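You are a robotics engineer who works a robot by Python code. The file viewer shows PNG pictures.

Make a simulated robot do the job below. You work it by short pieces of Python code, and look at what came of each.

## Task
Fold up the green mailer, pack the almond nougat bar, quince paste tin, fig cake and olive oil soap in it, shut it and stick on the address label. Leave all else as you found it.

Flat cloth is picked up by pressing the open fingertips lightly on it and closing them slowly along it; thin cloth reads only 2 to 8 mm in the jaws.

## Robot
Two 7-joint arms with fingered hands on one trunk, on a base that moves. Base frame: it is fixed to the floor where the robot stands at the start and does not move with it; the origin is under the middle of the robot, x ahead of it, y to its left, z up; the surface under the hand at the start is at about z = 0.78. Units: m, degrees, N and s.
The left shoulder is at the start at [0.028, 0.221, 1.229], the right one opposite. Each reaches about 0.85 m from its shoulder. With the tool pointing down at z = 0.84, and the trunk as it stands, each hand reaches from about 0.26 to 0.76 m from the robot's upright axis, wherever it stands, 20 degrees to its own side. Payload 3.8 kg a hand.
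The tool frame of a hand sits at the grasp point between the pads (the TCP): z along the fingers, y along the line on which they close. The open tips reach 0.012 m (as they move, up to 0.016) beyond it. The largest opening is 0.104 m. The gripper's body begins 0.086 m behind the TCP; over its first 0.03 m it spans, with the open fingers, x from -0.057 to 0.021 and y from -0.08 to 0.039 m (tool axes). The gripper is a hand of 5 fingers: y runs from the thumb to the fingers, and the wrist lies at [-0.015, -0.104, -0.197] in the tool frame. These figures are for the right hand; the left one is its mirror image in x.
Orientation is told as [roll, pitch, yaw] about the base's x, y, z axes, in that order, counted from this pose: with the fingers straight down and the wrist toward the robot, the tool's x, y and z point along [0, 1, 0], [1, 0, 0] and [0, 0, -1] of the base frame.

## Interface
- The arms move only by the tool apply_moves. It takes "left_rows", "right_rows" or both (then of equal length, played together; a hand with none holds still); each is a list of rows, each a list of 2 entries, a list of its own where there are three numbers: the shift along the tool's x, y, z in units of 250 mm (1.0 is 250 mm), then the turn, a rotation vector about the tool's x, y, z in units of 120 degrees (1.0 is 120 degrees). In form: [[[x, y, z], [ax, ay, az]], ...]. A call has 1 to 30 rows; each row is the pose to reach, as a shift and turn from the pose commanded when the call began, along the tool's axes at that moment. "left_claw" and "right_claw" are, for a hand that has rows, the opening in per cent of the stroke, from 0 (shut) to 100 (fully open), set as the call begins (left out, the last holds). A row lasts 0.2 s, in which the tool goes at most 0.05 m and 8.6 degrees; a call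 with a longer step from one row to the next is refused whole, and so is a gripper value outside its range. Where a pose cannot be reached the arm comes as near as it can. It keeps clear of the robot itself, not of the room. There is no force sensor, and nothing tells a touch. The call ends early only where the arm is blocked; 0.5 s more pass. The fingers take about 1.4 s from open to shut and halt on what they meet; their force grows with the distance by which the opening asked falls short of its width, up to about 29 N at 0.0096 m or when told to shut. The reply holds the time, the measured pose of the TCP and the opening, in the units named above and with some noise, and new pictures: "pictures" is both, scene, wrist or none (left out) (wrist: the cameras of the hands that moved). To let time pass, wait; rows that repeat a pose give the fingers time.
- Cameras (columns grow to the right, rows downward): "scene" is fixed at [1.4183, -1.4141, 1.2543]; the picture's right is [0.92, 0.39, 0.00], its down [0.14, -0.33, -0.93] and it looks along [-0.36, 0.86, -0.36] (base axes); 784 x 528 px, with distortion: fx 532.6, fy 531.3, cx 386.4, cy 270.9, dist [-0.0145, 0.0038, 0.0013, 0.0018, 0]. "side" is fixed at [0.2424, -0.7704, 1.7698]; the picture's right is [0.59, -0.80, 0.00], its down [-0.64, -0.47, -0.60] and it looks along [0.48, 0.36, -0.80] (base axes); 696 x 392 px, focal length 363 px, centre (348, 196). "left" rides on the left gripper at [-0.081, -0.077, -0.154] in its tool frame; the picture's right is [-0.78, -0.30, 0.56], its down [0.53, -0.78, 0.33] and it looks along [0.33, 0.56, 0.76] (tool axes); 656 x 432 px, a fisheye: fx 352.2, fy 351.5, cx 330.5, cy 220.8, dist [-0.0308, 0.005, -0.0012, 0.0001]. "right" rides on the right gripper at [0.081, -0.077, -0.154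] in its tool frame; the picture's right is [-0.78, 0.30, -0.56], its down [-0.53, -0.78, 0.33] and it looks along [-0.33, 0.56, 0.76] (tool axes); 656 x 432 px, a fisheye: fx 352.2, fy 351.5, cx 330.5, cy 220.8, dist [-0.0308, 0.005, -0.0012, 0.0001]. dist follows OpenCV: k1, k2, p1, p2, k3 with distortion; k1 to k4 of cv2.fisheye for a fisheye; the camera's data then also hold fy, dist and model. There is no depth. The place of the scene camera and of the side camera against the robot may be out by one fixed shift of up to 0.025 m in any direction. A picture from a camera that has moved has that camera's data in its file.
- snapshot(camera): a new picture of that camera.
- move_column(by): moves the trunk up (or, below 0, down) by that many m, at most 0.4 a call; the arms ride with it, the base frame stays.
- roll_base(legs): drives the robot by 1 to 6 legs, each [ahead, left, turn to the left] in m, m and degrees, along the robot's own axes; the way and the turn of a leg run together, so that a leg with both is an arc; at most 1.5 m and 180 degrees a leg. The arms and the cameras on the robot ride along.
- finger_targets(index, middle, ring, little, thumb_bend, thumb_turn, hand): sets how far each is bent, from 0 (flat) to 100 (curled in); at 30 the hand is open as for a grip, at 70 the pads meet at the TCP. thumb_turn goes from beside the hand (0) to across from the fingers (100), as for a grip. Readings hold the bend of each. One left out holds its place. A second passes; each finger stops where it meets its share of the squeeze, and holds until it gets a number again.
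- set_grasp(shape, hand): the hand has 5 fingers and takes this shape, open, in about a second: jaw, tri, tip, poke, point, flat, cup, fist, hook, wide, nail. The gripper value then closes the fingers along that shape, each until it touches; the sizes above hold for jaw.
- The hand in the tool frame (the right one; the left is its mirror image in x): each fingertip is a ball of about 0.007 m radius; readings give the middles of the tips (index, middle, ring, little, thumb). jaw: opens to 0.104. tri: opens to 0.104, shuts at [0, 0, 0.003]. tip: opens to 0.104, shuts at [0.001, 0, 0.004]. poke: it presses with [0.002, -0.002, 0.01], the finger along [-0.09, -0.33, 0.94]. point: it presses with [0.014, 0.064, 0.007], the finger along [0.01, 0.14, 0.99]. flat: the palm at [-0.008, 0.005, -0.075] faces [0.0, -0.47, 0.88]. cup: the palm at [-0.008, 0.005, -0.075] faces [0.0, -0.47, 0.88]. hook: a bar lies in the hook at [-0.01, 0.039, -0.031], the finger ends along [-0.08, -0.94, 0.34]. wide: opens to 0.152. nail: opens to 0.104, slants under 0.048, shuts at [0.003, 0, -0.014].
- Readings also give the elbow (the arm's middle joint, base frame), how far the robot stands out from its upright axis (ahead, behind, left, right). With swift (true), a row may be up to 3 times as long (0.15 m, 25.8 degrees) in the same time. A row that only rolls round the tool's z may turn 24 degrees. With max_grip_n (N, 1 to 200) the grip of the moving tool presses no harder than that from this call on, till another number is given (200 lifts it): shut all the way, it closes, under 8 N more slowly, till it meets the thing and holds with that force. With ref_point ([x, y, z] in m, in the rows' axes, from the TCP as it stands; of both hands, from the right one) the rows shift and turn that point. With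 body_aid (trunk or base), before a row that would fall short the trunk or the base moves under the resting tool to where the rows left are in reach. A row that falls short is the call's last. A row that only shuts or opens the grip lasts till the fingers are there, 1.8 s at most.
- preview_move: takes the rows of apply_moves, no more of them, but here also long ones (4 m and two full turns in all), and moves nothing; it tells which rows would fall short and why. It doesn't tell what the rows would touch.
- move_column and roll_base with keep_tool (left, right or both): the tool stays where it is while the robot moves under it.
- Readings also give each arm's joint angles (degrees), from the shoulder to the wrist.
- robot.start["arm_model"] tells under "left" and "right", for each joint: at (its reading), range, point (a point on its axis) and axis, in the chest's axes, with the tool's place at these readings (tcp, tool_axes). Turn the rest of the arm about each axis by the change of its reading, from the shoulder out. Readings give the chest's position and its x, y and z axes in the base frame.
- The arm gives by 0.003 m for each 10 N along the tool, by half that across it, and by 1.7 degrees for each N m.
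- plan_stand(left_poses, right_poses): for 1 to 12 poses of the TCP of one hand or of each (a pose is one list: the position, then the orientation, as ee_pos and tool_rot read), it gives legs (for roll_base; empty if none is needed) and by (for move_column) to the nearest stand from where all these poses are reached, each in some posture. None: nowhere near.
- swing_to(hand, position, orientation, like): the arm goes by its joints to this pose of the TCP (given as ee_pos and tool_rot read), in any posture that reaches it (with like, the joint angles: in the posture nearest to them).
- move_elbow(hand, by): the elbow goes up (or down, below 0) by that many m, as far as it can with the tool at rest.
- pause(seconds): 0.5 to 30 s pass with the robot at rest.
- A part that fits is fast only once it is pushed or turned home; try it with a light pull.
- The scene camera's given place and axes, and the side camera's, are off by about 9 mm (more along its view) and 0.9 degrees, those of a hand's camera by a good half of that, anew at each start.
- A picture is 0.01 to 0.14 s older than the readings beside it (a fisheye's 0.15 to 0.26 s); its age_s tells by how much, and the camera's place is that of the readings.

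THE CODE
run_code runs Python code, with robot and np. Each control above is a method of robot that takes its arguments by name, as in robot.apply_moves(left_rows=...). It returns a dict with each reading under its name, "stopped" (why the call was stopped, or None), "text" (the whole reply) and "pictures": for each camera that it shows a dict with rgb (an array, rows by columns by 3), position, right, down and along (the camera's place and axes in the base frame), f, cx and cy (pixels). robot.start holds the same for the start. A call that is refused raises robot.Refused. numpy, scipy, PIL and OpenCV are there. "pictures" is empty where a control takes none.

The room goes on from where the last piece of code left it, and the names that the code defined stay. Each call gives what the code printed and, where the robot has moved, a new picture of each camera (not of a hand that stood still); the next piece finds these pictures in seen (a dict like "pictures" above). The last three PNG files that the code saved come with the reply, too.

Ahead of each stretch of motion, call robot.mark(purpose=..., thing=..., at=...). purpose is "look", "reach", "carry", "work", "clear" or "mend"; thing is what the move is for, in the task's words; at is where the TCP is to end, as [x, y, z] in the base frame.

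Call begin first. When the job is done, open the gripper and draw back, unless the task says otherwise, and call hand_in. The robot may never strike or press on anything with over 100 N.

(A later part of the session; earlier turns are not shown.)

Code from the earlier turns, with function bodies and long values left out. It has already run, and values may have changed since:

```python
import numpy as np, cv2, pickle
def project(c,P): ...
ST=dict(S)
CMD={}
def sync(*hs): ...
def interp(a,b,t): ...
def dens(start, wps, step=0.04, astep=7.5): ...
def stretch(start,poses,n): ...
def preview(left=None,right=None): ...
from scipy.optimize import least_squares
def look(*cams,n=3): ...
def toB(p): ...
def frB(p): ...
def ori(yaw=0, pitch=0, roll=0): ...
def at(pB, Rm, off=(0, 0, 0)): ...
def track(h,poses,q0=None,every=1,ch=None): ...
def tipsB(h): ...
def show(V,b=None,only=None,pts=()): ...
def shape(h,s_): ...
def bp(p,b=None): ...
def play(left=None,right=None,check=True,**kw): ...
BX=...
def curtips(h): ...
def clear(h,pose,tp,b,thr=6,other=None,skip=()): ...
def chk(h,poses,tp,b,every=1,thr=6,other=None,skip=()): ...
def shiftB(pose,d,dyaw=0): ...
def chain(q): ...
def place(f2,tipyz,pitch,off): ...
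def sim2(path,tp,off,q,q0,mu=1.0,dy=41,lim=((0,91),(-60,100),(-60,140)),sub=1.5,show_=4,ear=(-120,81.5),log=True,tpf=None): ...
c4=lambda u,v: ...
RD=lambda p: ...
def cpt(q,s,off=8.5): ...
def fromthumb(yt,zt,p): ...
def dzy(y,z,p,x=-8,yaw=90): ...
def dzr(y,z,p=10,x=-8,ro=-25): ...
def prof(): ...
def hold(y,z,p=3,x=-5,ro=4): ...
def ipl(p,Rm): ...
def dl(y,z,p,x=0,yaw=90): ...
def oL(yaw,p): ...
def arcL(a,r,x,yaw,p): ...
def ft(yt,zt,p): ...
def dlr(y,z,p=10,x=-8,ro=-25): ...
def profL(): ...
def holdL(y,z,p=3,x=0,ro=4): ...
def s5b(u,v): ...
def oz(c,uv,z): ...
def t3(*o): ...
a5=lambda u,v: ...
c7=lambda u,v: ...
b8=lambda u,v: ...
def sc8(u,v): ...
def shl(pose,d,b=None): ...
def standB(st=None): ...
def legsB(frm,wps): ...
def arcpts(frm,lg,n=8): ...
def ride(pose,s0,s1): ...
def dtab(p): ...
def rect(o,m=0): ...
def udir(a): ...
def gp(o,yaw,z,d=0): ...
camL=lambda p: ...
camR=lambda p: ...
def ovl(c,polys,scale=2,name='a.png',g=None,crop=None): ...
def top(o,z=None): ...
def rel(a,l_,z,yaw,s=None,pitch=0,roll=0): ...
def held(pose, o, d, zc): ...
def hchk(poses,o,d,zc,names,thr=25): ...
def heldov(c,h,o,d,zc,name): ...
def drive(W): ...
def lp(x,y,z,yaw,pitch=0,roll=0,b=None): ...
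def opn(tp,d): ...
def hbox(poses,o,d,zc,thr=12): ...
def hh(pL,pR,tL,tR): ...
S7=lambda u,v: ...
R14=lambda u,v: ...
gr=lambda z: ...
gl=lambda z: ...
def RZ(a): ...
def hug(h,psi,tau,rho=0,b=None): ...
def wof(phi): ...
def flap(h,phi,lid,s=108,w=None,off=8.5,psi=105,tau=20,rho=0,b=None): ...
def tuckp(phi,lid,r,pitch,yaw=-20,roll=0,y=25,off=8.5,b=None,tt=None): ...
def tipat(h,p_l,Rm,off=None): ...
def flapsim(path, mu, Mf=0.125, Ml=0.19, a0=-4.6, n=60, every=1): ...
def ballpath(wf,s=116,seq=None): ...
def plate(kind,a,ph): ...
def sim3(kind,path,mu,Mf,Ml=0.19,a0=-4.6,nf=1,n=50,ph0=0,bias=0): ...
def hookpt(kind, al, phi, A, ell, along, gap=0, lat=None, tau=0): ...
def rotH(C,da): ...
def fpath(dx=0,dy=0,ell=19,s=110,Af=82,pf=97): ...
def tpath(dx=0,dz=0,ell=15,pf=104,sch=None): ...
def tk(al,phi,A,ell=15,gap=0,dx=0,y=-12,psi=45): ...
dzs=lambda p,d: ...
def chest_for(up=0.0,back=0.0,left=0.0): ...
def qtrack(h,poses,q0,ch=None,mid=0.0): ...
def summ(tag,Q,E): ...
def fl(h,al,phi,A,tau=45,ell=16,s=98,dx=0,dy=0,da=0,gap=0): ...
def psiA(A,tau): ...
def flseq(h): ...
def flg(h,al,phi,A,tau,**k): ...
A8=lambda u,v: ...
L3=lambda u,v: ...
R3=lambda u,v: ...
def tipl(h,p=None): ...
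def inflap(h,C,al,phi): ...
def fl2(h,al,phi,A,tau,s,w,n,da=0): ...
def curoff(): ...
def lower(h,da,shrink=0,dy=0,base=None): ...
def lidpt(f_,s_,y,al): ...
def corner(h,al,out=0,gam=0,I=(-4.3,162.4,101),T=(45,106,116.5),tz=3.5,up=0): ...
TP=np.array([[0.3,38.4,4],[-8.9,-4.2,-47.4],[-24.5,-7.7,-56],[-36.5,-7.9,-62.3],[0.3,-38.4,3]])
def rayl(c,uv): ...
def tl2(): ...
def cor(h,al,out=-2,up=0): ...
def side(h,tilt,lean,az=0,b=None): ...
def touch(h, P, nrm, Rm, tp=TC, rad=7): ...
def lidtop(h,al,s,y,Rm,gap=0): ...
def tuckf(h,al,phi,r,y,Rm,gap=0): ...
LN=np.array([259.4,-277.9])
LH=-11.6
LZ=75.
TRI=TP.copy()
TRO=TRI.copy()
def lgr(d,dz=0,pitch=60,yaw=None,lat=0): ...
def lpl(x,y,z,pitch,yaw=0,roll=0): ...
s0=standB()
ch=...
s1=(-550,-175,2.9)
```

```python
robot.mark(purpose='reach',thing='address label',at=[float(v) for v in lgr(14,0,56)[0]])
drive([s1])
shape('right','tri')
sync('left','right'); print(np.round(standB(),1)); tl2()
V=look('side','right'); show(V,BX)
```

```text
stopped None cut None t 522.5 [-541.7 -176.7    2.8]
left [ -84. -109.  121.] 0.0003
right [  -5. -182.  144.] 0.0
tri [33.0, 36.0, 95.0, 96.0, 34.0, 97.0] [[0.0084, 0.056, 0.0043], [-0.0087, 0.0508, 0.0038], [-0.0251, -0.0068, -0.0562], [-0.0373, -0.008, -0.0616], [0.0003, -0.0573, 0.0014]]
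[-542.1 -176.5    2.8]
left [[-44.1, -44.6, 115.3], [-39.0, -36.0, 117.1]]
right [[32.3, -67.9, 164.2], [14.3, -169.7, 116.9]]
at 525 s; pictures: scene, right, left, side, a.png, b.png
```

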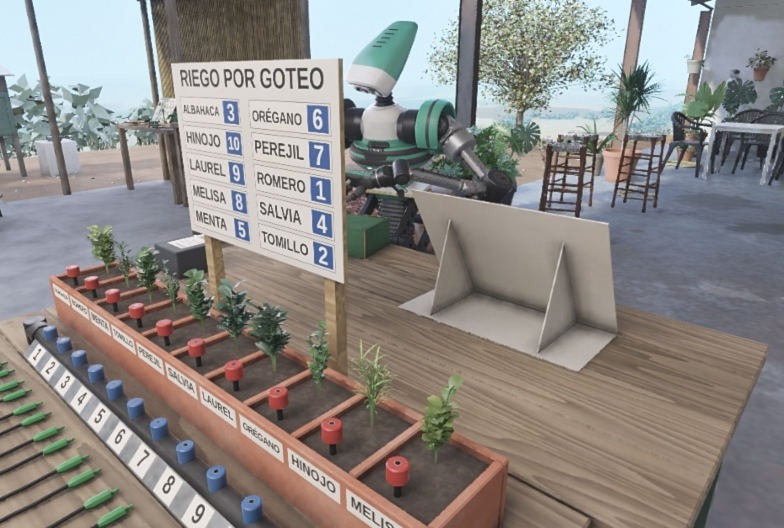

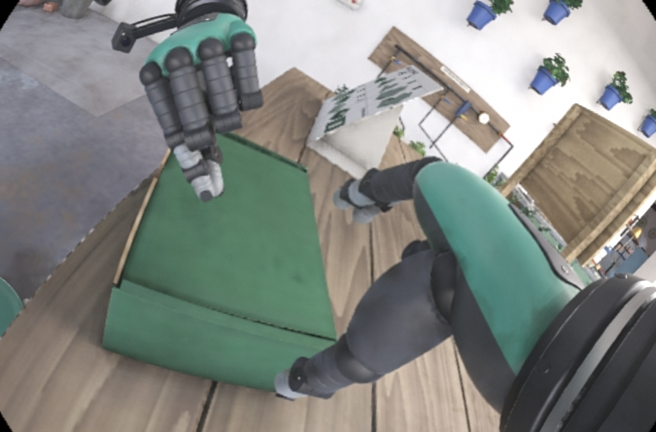

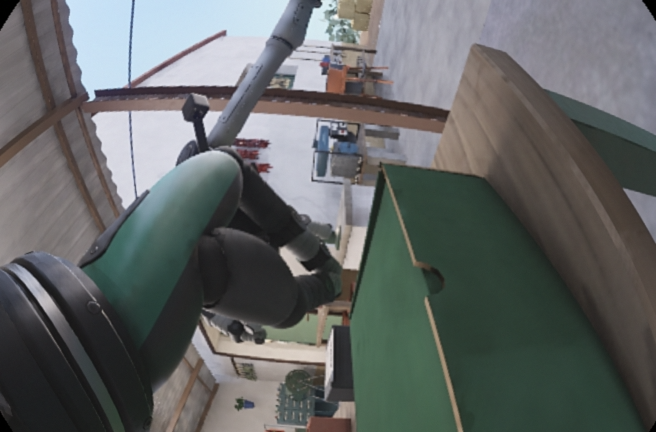

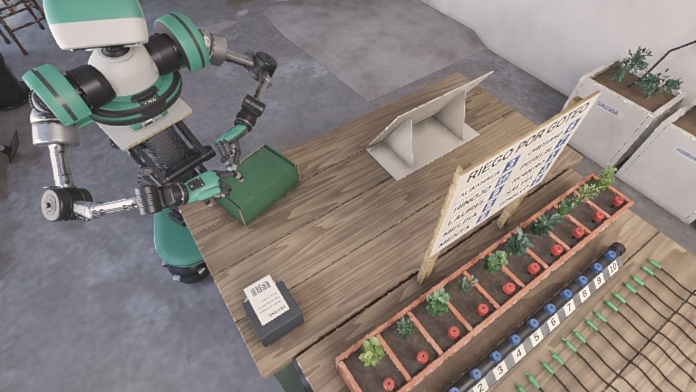

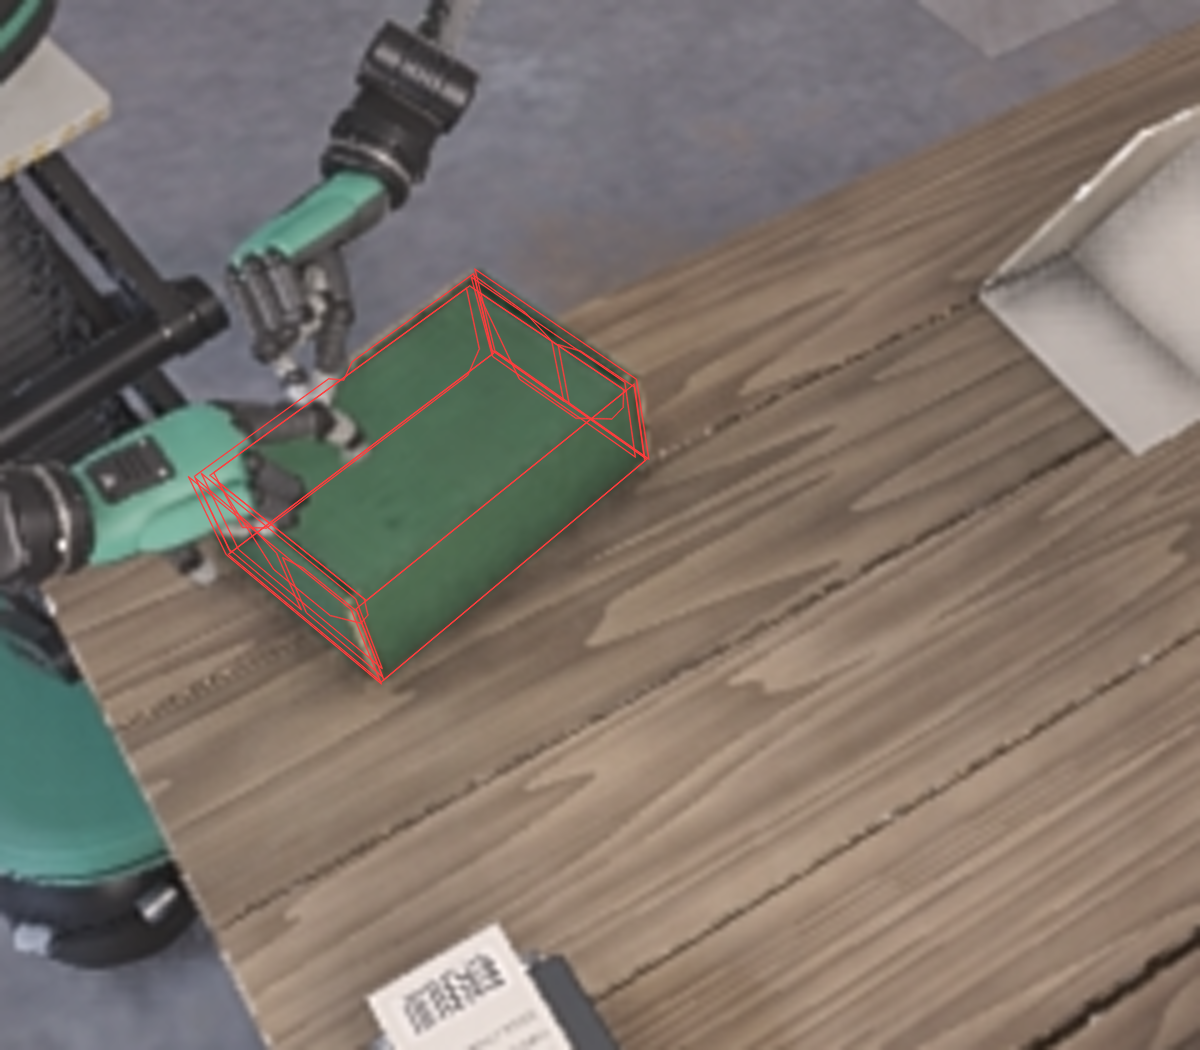

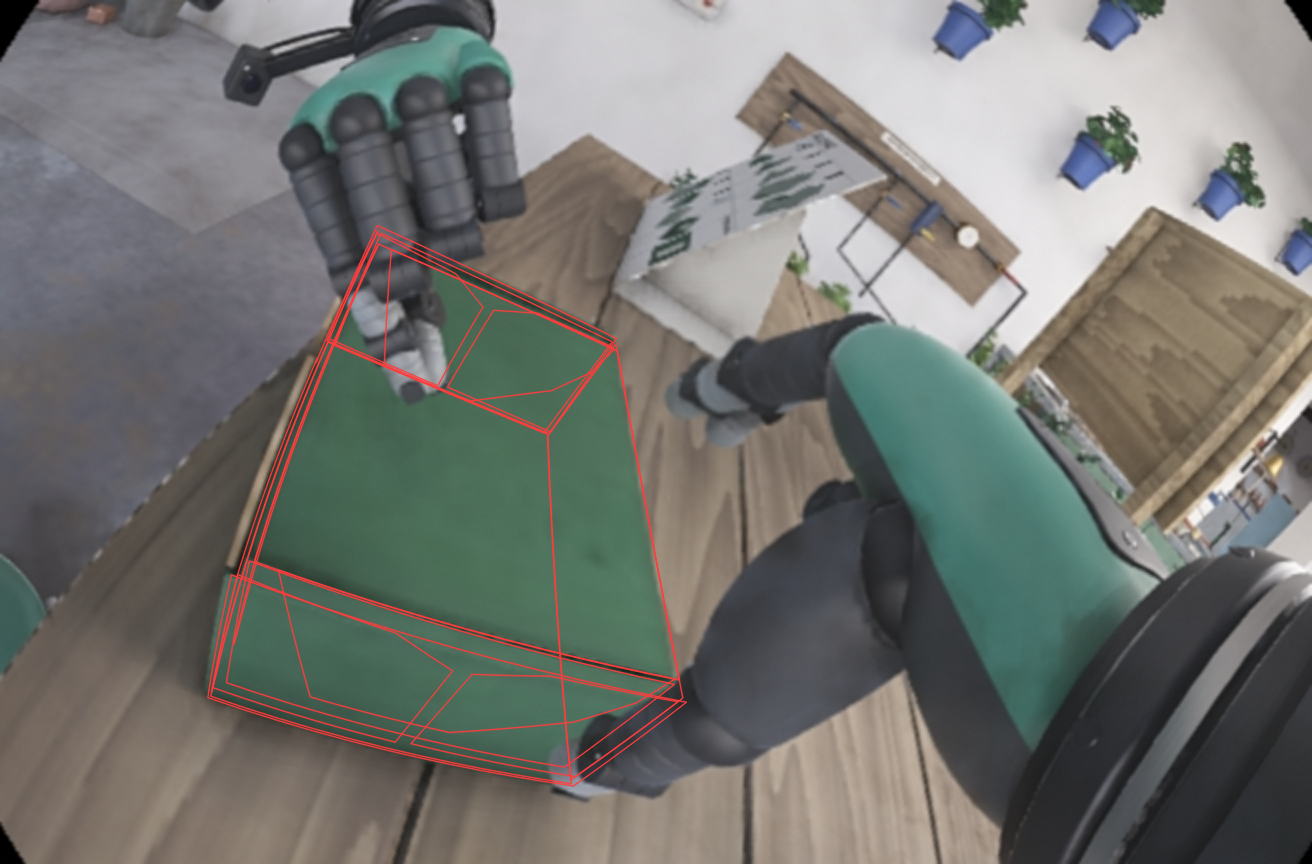

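```python
PIT=56
RL2=side('left',26,12,12)
waitL=at(bp((15,70,165)),RL2)
pre=lgr(-40,22,PIT)
via=shiftB(interp(CMD['right'],pre,0.5),(0,-25,30)) if False else interp(CMD['right'],pre,0.5)
via=(via[0]+frB(np.array([0,-0.03,0.025]))-frB(np.zeros(3)),via[1])
R_=dens(CMD['right'],[via,pre],0.035,8); L_=dens(CMD['left'],[waitL],0.025,5)
Q,E=qtrack('right',R_,ST['right_joint angles']); summ(('R',len(R_)),Q,E)
Q,E=qtrack('left',L_,ST['left_joint angles']); summ(('L',len(L_)),Q,E)
chk('right',R_,curtips('right'),BX,thr=20); chk('left',L_,curtips('left'),BX,thr=15)
print([round(hh(a,b_,curtips('left'),curtips('right'))) for a,b_ in zip(stretch(CMD['left'],L_,len(R_)),R_)])
print(preview(left=stretch(CMD['left'],L_,len(R_)),right=R_)[:80])
```

```text
('R', 14) err 0.000 q4max 105 q5 -89..93 q6 -63..-15 q7 -39..66 maxstep 39
('L', 8) err 0.000 q4max 125 q5 95..109 q6 -60..-41 q7 -80..-58 maxstep 3
right 13 {'cam/Bk': 14, 'cam/lid': 14, 'wrist/sR': 18, 'cam/dR': 19, 'cam/iR': 20}
[91, 113, 136, 160, 182, 185, 182, 170, 159, 150, 144, 143, 147, 153]
every row is in reach
left fingertips at the last pose, as now bent (base frame)
at 528 s; pictures: scene, side
```

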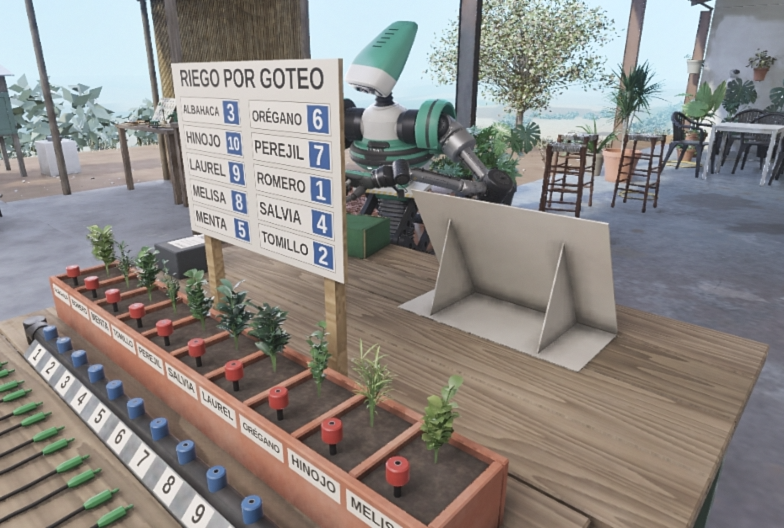

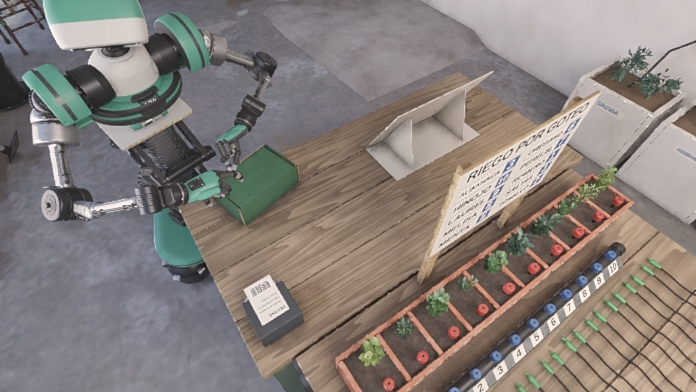

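```python
pre=lgr(-34,30,PIT)
via=interp(CMD['right'],pre,0.5); via=(via[0]+frB(np.array([0,-0.03,0.03]))-frB(np.zeros(3)),via[1])
R_=dens(CMD['right'],[via,pre],0.035,8)
chk('right',R_+dens(pre,[lgr(-8,4,PIT),lgr(14,0,PIT)],0.015),TRO,BX,thr=18,skip=('label',))
robot.mark(purpose='reach',thing='address label',at=[float(v) for v in pre[0]])
r=play(left=L_,right=R_,rc=42)
print(curtips('right')); print(np.round(toB(np.array(ST['right_elbow']))*1000))
V=look('side','right')
LAB=[[266.7,-240.4,75],[381,-263.6,75],[367,-340,75],[252,-315.3,75]]
ovl(V['right'],[LAB],2,'a.png'); ovl(V['side'],[LAB],5,'b.png',crop=(130,150,370,360))
```

```text
right 18 {'indexT/disp': 15, 'middleT/disp': 15}
left t=531.6 pos [ 0.7569 -0.0819  0.945 ] err mm [-1.6  2.2  1. ] ang 0.4 w 0.0003 q [43.9, 57.4, -23.7, 108.4, 108.5, -60.4, -57.3]
right t=531.6 pos [ 0.4478 -0.2998  0.8848] err mm [ 0.6  0.7 -1. ] ang 0.4 w 0.0441 q [38.6, -15.5, -3.2, 73.7, -80.3, -23.5, 64.7]
[[  9.8  29.    4.3]
 [ -9.1  28.2   3.9]
 [-24.7  -7.4 -55.3]
 [-35.4  -7.5 -61.8]
 [  0.  -30.1   2.7]]
[-317. -307.   87.]
at 532 s; pictures: scene, right, left, side, a.png, b.png
```

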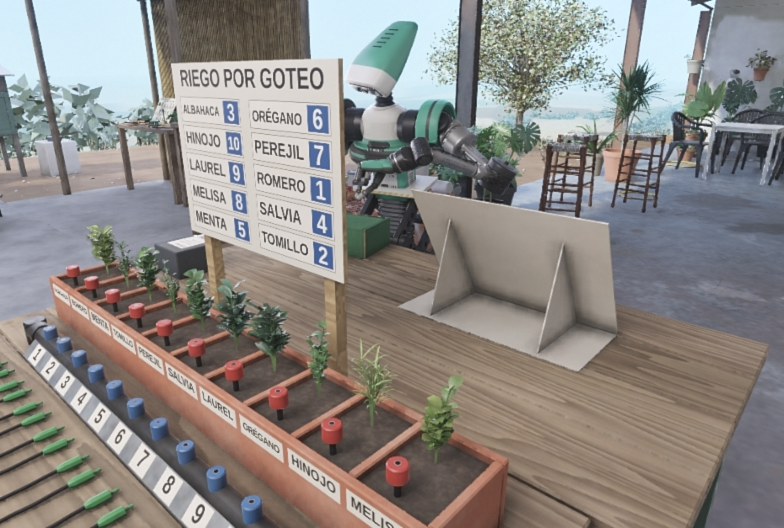

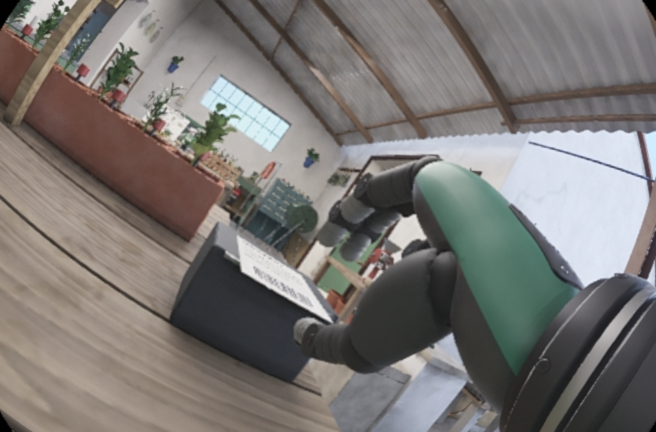

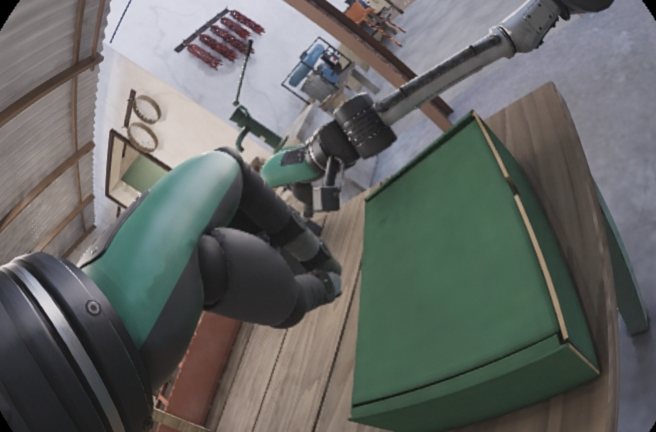

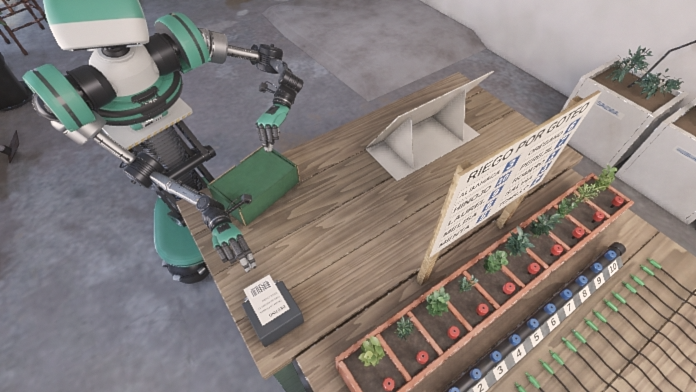

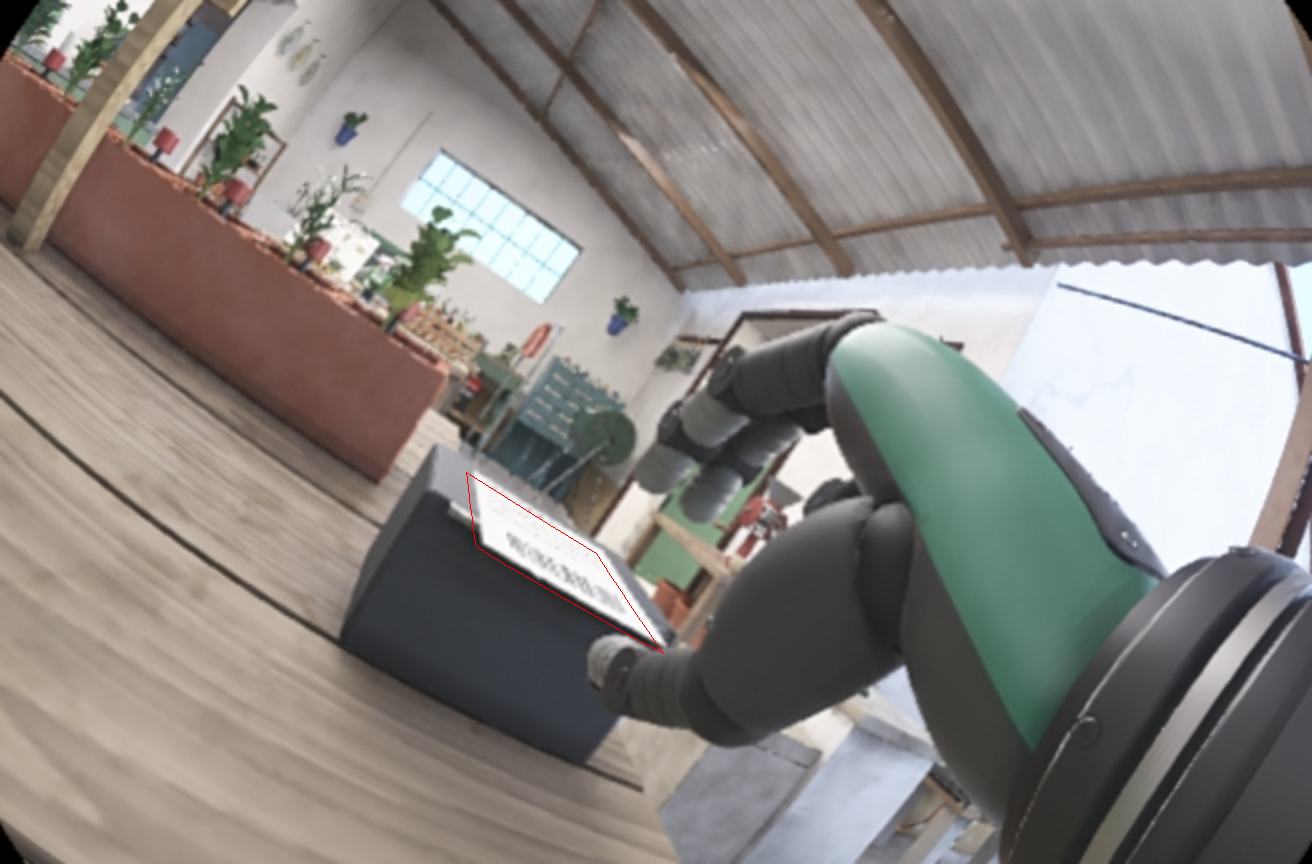

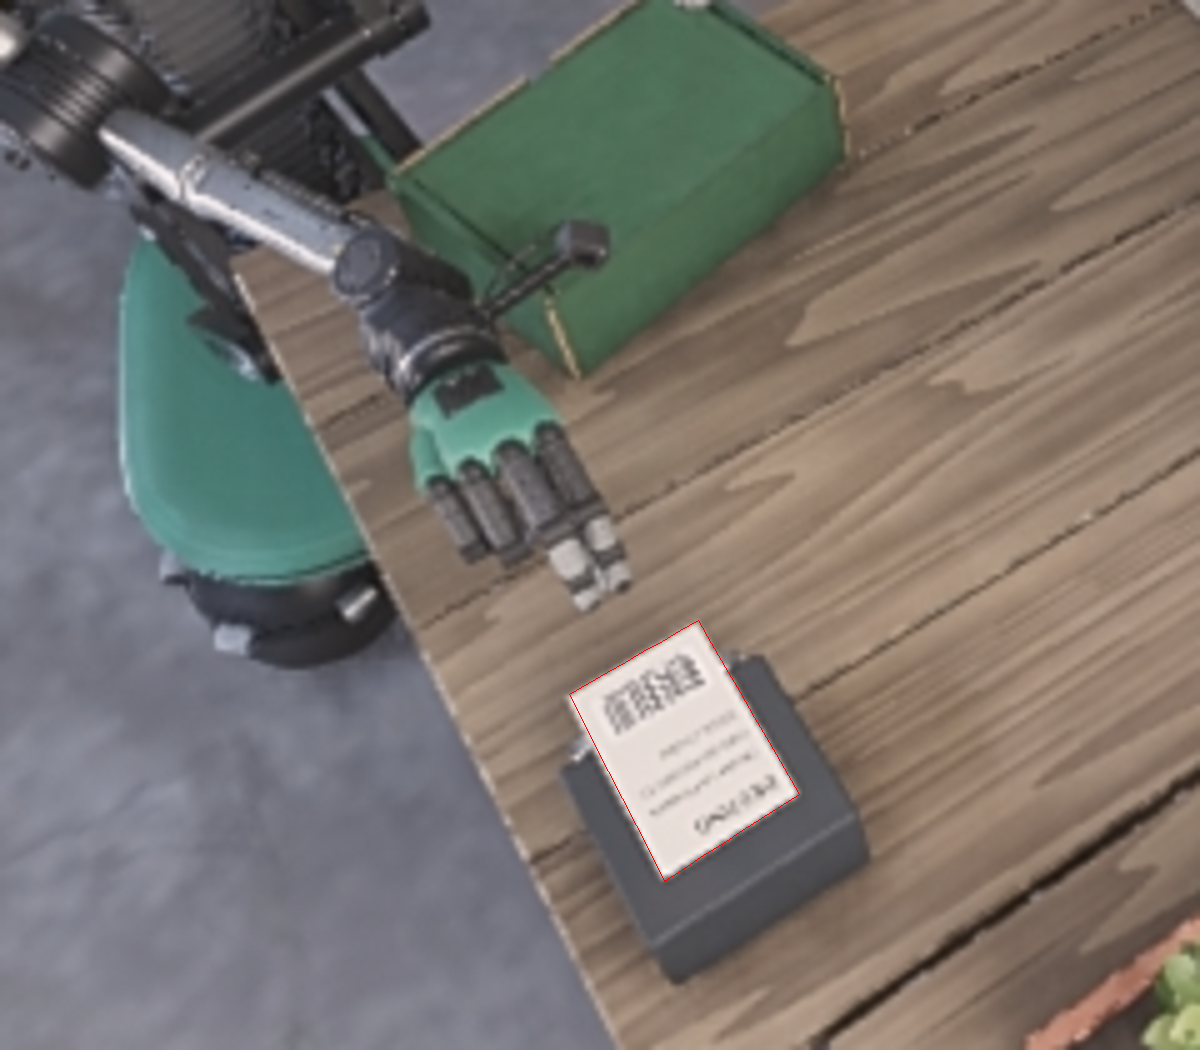

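```python
def tri2(obs,x0):
    s_=least_squares(lambda x:np.concatenate([np.ravel(project(c,frB(x/1000)))[:2]-np.array(uv) for c,uv in obs]),np.array(x0,float)); return s_.x,s_.fun
cs=lambda u,v:(130+(u+0.5)/5-0.5,150+(v+0.5)/5-0.5); c2=lambda u,v:((u+0.5)/2-0.5,(v+0.5)/2-0.5)
a,fa=tri2([(V['right'],c2(481,542)),(V['side'],cs(698,621))],LAB[0]); b_,fb=tri2([(V['right'],c2(664,647)),(V['side'],cs(569,694))],LAB[3])
print(a.round(1),fa.round(1),b_.round(1),fb.round(1))
LZ=76.0
R_=dens(CMD['right'],[lgr(-8,4,PIT),lgr(14,0,PIT)],0.015)
robot.mark(purpose='reach',thing='address label',at=[float(v) for v in R_[-1][0]])
r=play(right=R_)
print(tipsB('right')[[0,1,4]]); print(np.round(toB(np.array(ST['right_elbow']))*1000))
V=look('side','right')
ovl(V['right'],[LAB],2,'a.png'); ovl(V['side'],[LAB],5,'b.png',crop=(130,150,370,360))
```

```text
[ 267.8 -241.4   76.9] [-0.  -0.  -0.1  0. ] [ 253.2 -315.    76.9] [0.1 0.  0.3 0. ]
right t=533.0 pos [ 0.4308 -0.3466  0.8548] err mm [-0.3 -0.9 -2. ] ang 0.3 w 0.0441 q [50.8, -5.4, -14.5, 52.3, -87.2, -29.0, 90.8]
[[ 292.7 -274.6   97.4]
 [ 288.2 -292.9   97. ]
 [ 257.  -277.6   49.4]]
[-266. -346.  117.]
at 533 s; pictures: scene, right, side, a.png, b.png
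```

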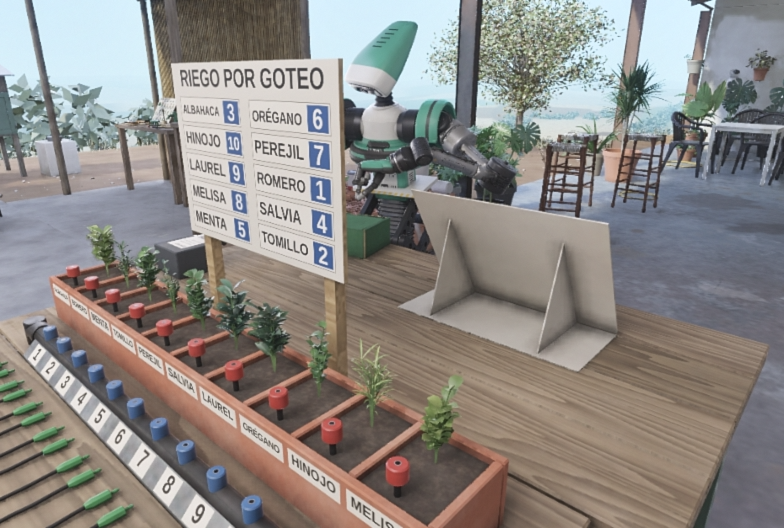

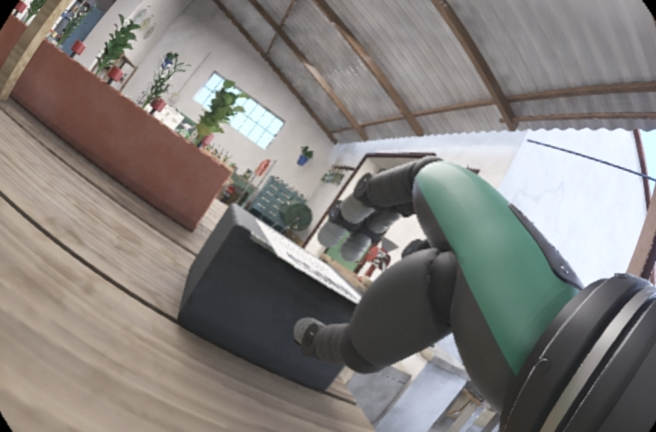

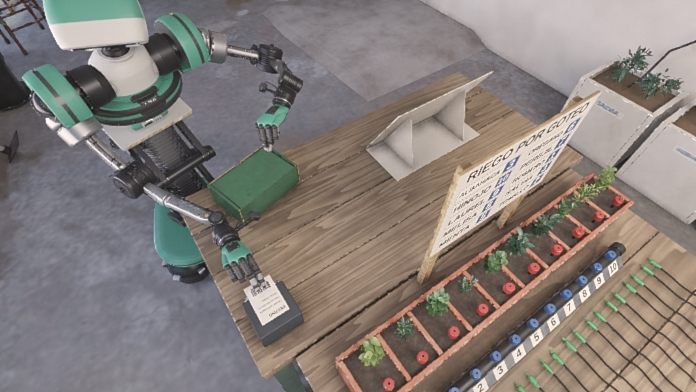

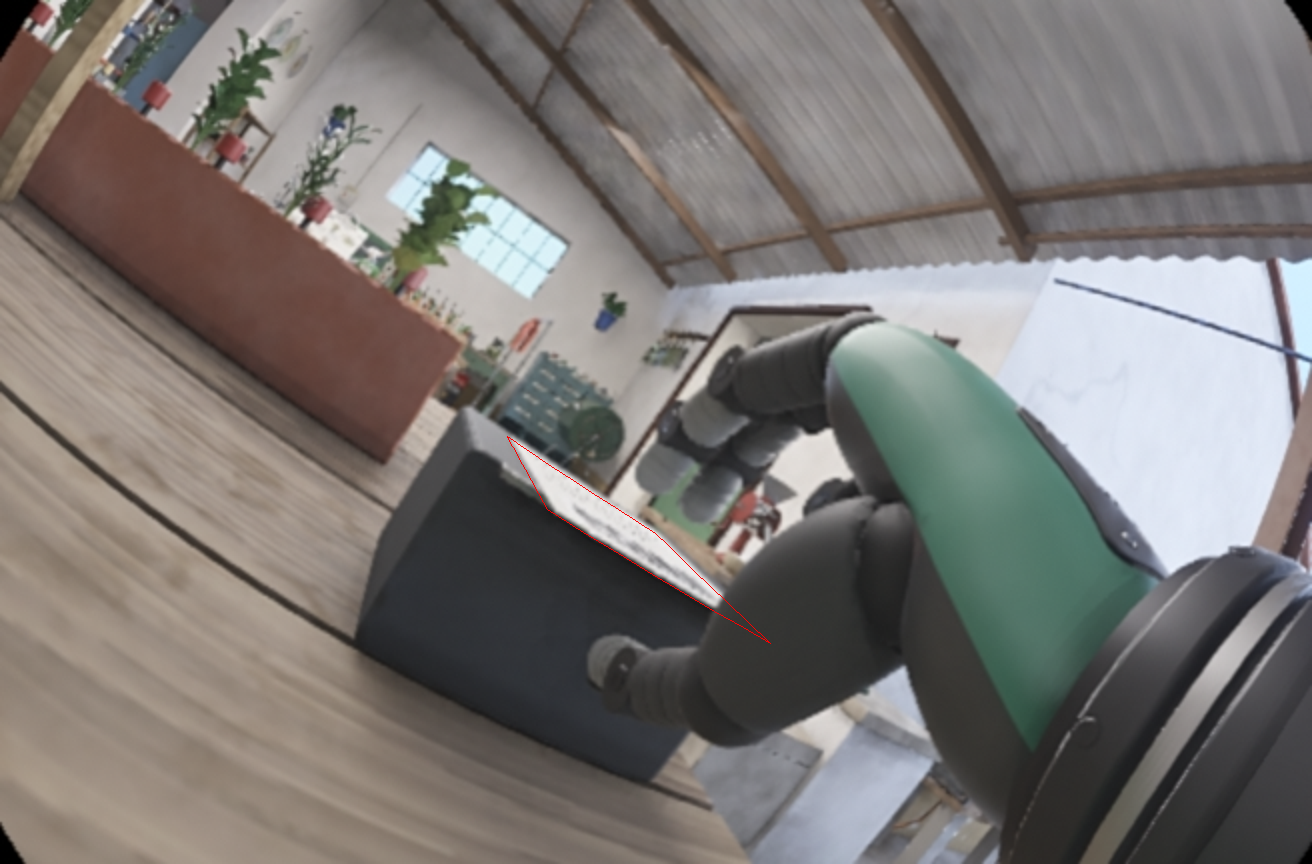

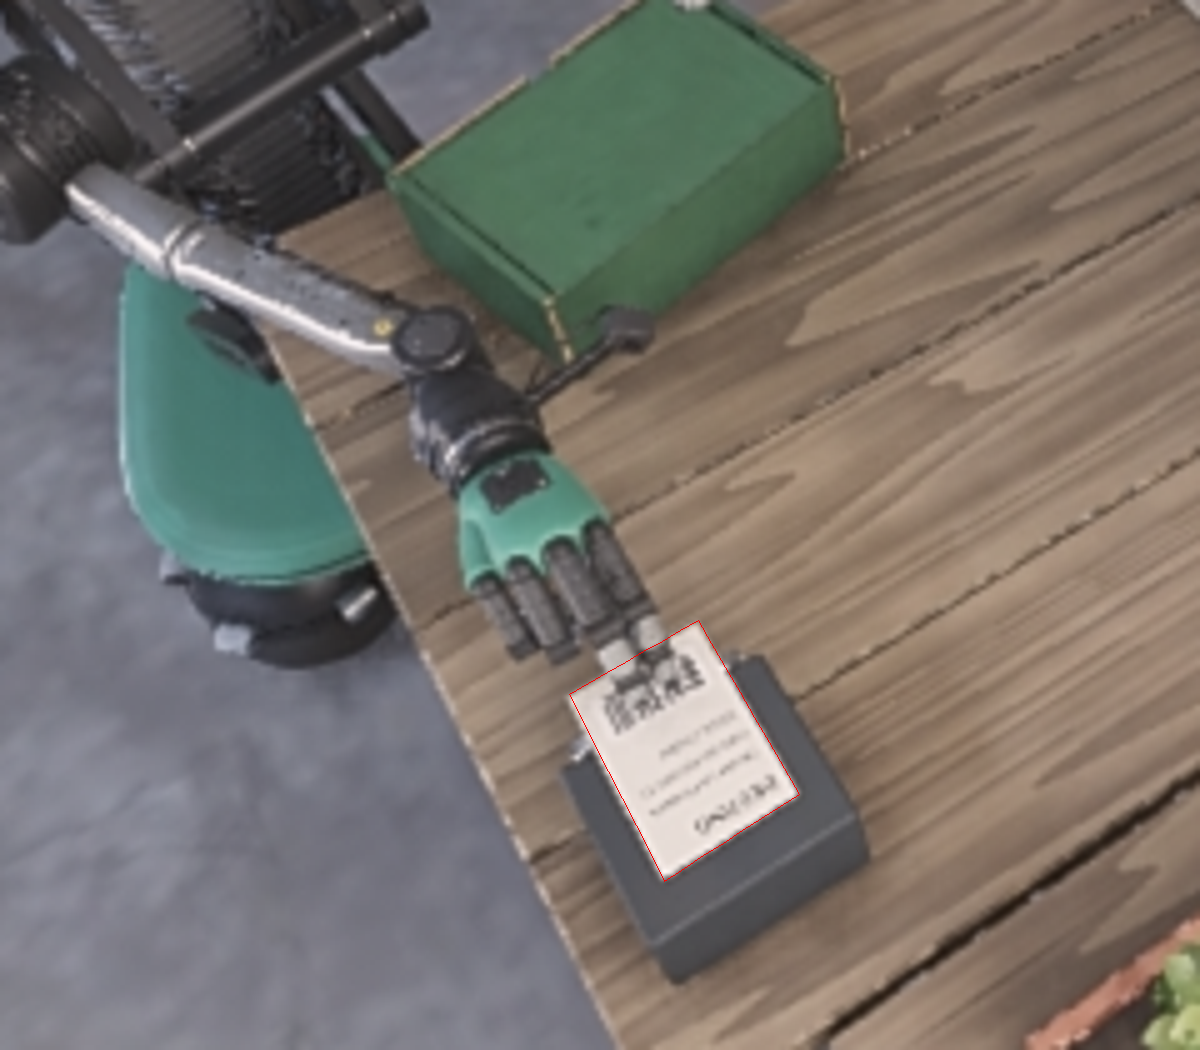

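```python
g=lgr(14.5,3.2,PIT)
robot.mark(purpose='reach',thing='address label',at=[float(v) for v in g[0]])
r=play(right=[g,g],rc=0,max_grip_n=12)
print(tipsB('right')[[0,1,4]]); print(curtips('right')[[0,1,4]])
V=look('side','right')
ovl(V['right'],[LAB],5,'a.png',crop=(200,180,440,380)); ovl(V['side'],[LAB],8,'b.png',crop=(210,240,330,360))
```

```text
right t=533.8 pos [ 0.4319 -0.348   0.8575] err mm [ 1.  -1.8 -2.5] ang 0.4 w 0.0284 q [51.1, -5.6, -14.2, 52.4, -86.8, -28.8, 90.0]
[[ 288.8 -272.3   94.2]
 [ 284.6 -290.6   91.8]
 [ 262.8 -276.6   58.5]]
[[  9.7  21.2   3.3]
 [ -9.   18.9   4.2]
 [  0.6 -22.2   2.9]]
at 535 s; pictures: scene, right, side, a.png, b.png
```

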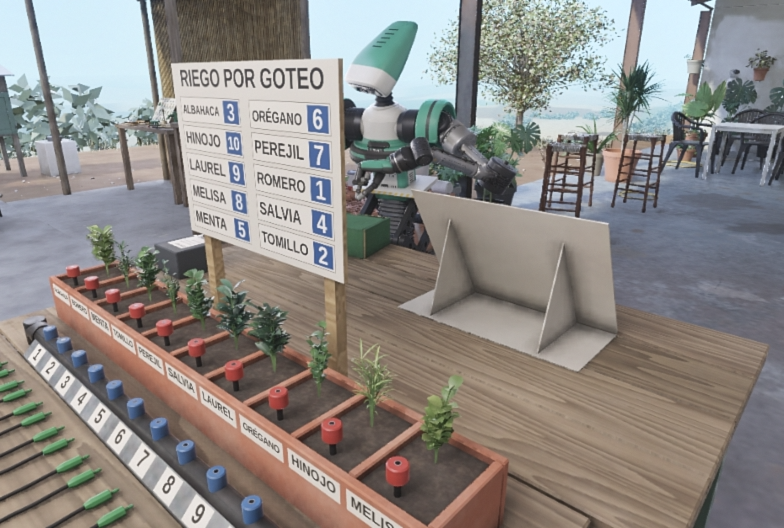

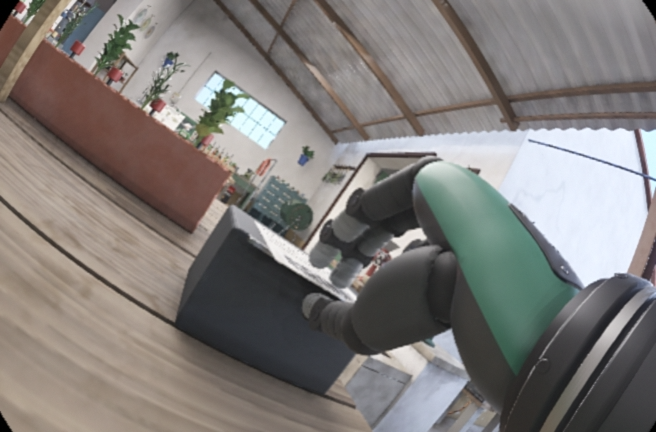

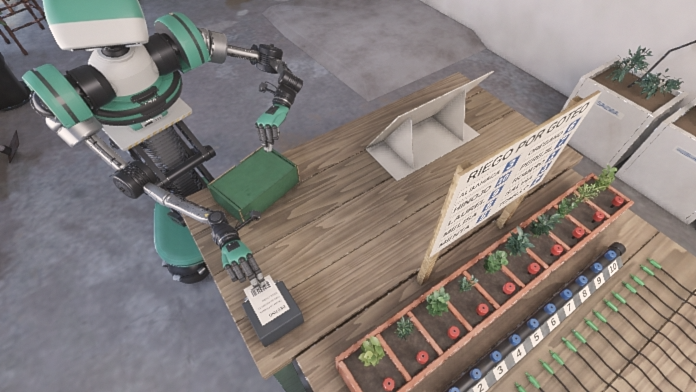

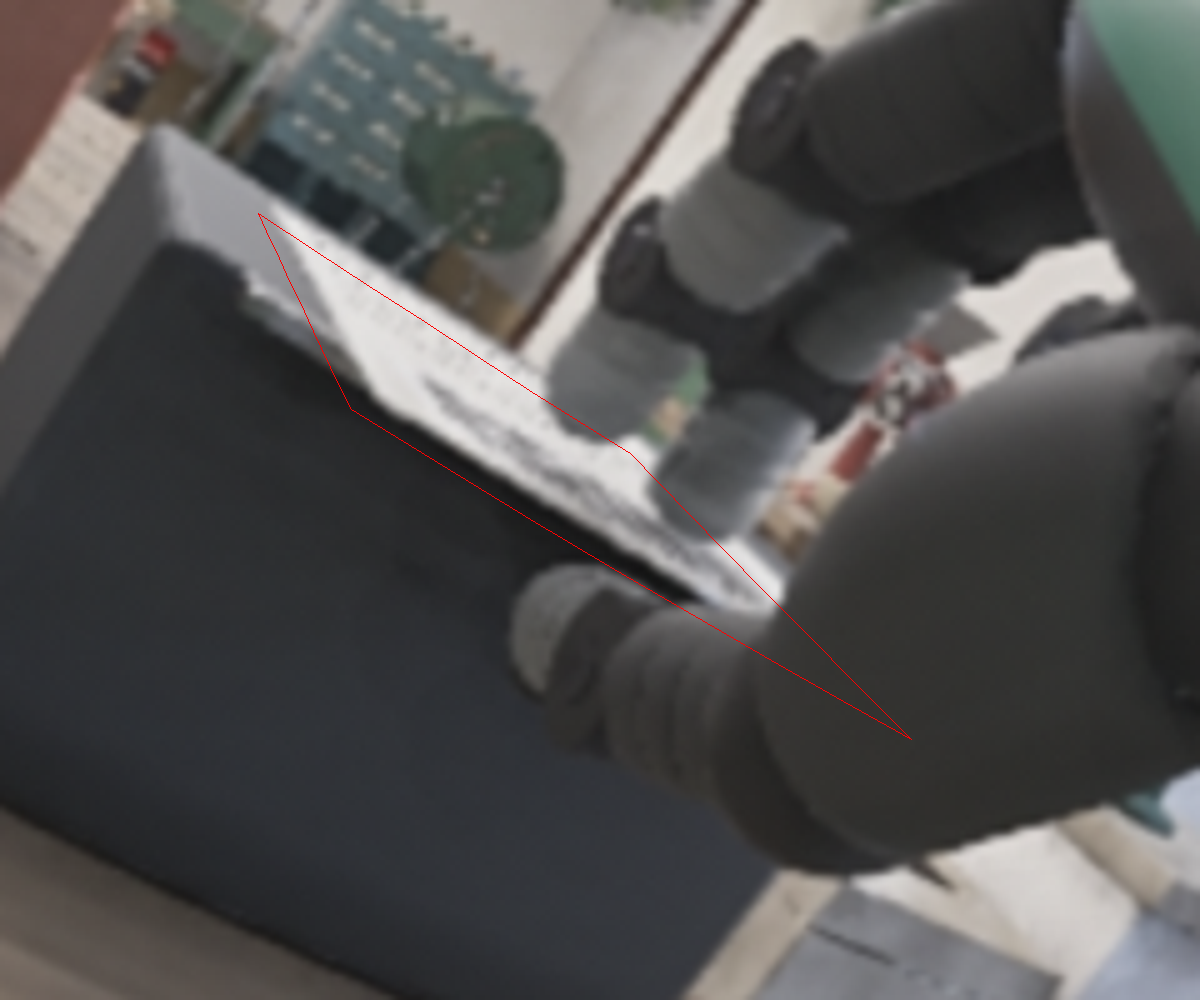

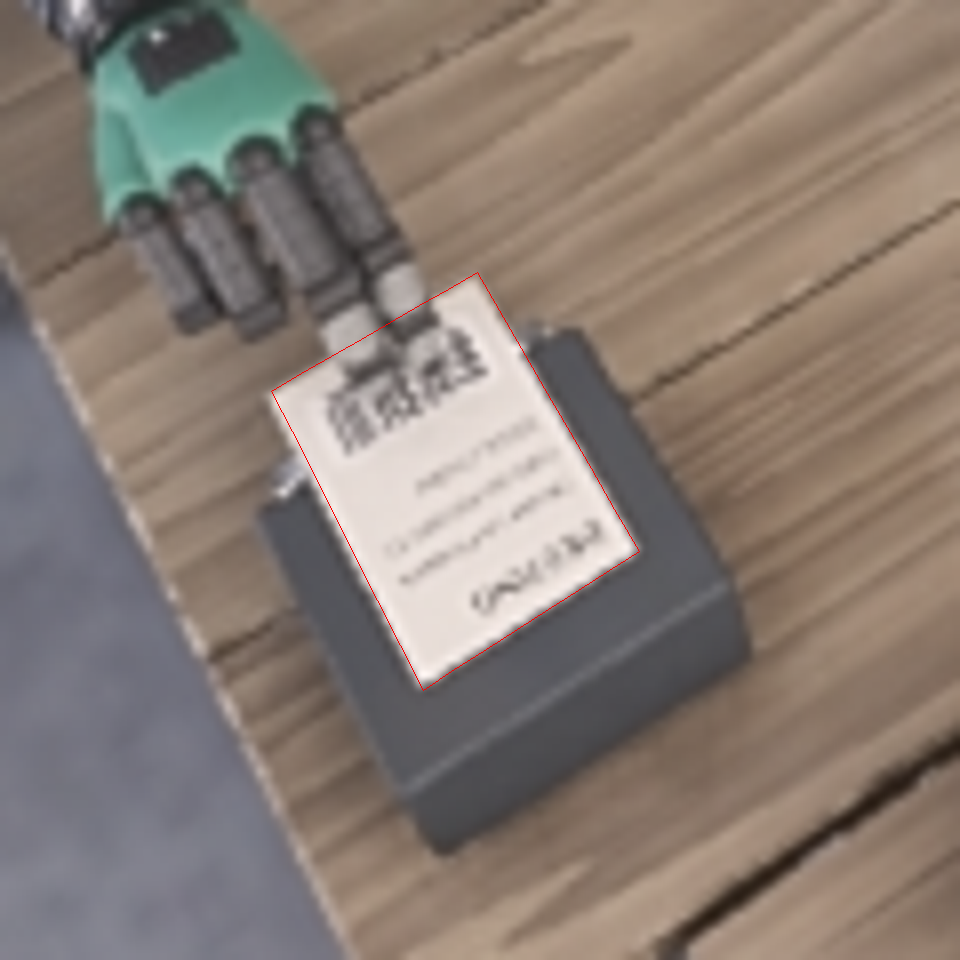

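```python
r=play(right=[CMD['right']],rc=0,max_grip_n=12)
print(tipsB('right')[[0,1,4]]); print(curtips('right')[[0,1,4]], ST['right_bend'])
print({k:v for k,v in r.items() if k not in ('pictures','text') and ('right' in k and 'joint' not in k and 'finger' not in k)})
V=look('side','right')
ovl(V['right'],[LAB],5,'a.png',crop=(200,180,440,380)); ovl(V['side'],[LAB],8,'b.png',crop=(210,240,330,360))
```

```text
right t=535.3 pos [ 0.4316 -0.3448  0.8598] err mm [ 0.7  1.4 -0.2] ang 0.3 w 0.0004 q [50.9, -5.6, -14.2, 52.7, -86.8, -28.9, 90.0]
[[ 276.6 -273.1   83. ]
 [ 275.1 -290.2   83. ]
 [ 267.1 -279.8   71.6]]
[[ 8.   5.   3.5]
 [-9.1  6.1  5.1]
 [-0.4 -8.9  3.2]] [71.0, 70.0, 96.0, 98.0, 69.0, 100.0]
{'right_ee_pos': [0.4316, -0.3448, 0.8598], 'right_tool_rot': [-0.4, -56.0, -109.1], 'right_grip_width': 0.0004, 'right_shape': 'tri', 'right_bend': [71.0, 70.0, 96.0, 98.0, 69.0, 100.0], 'right_elbow': [0.4395, 0.1932, 0.8976]}
at 535 s; pictures: scene, right, side, a.png, b.png
```

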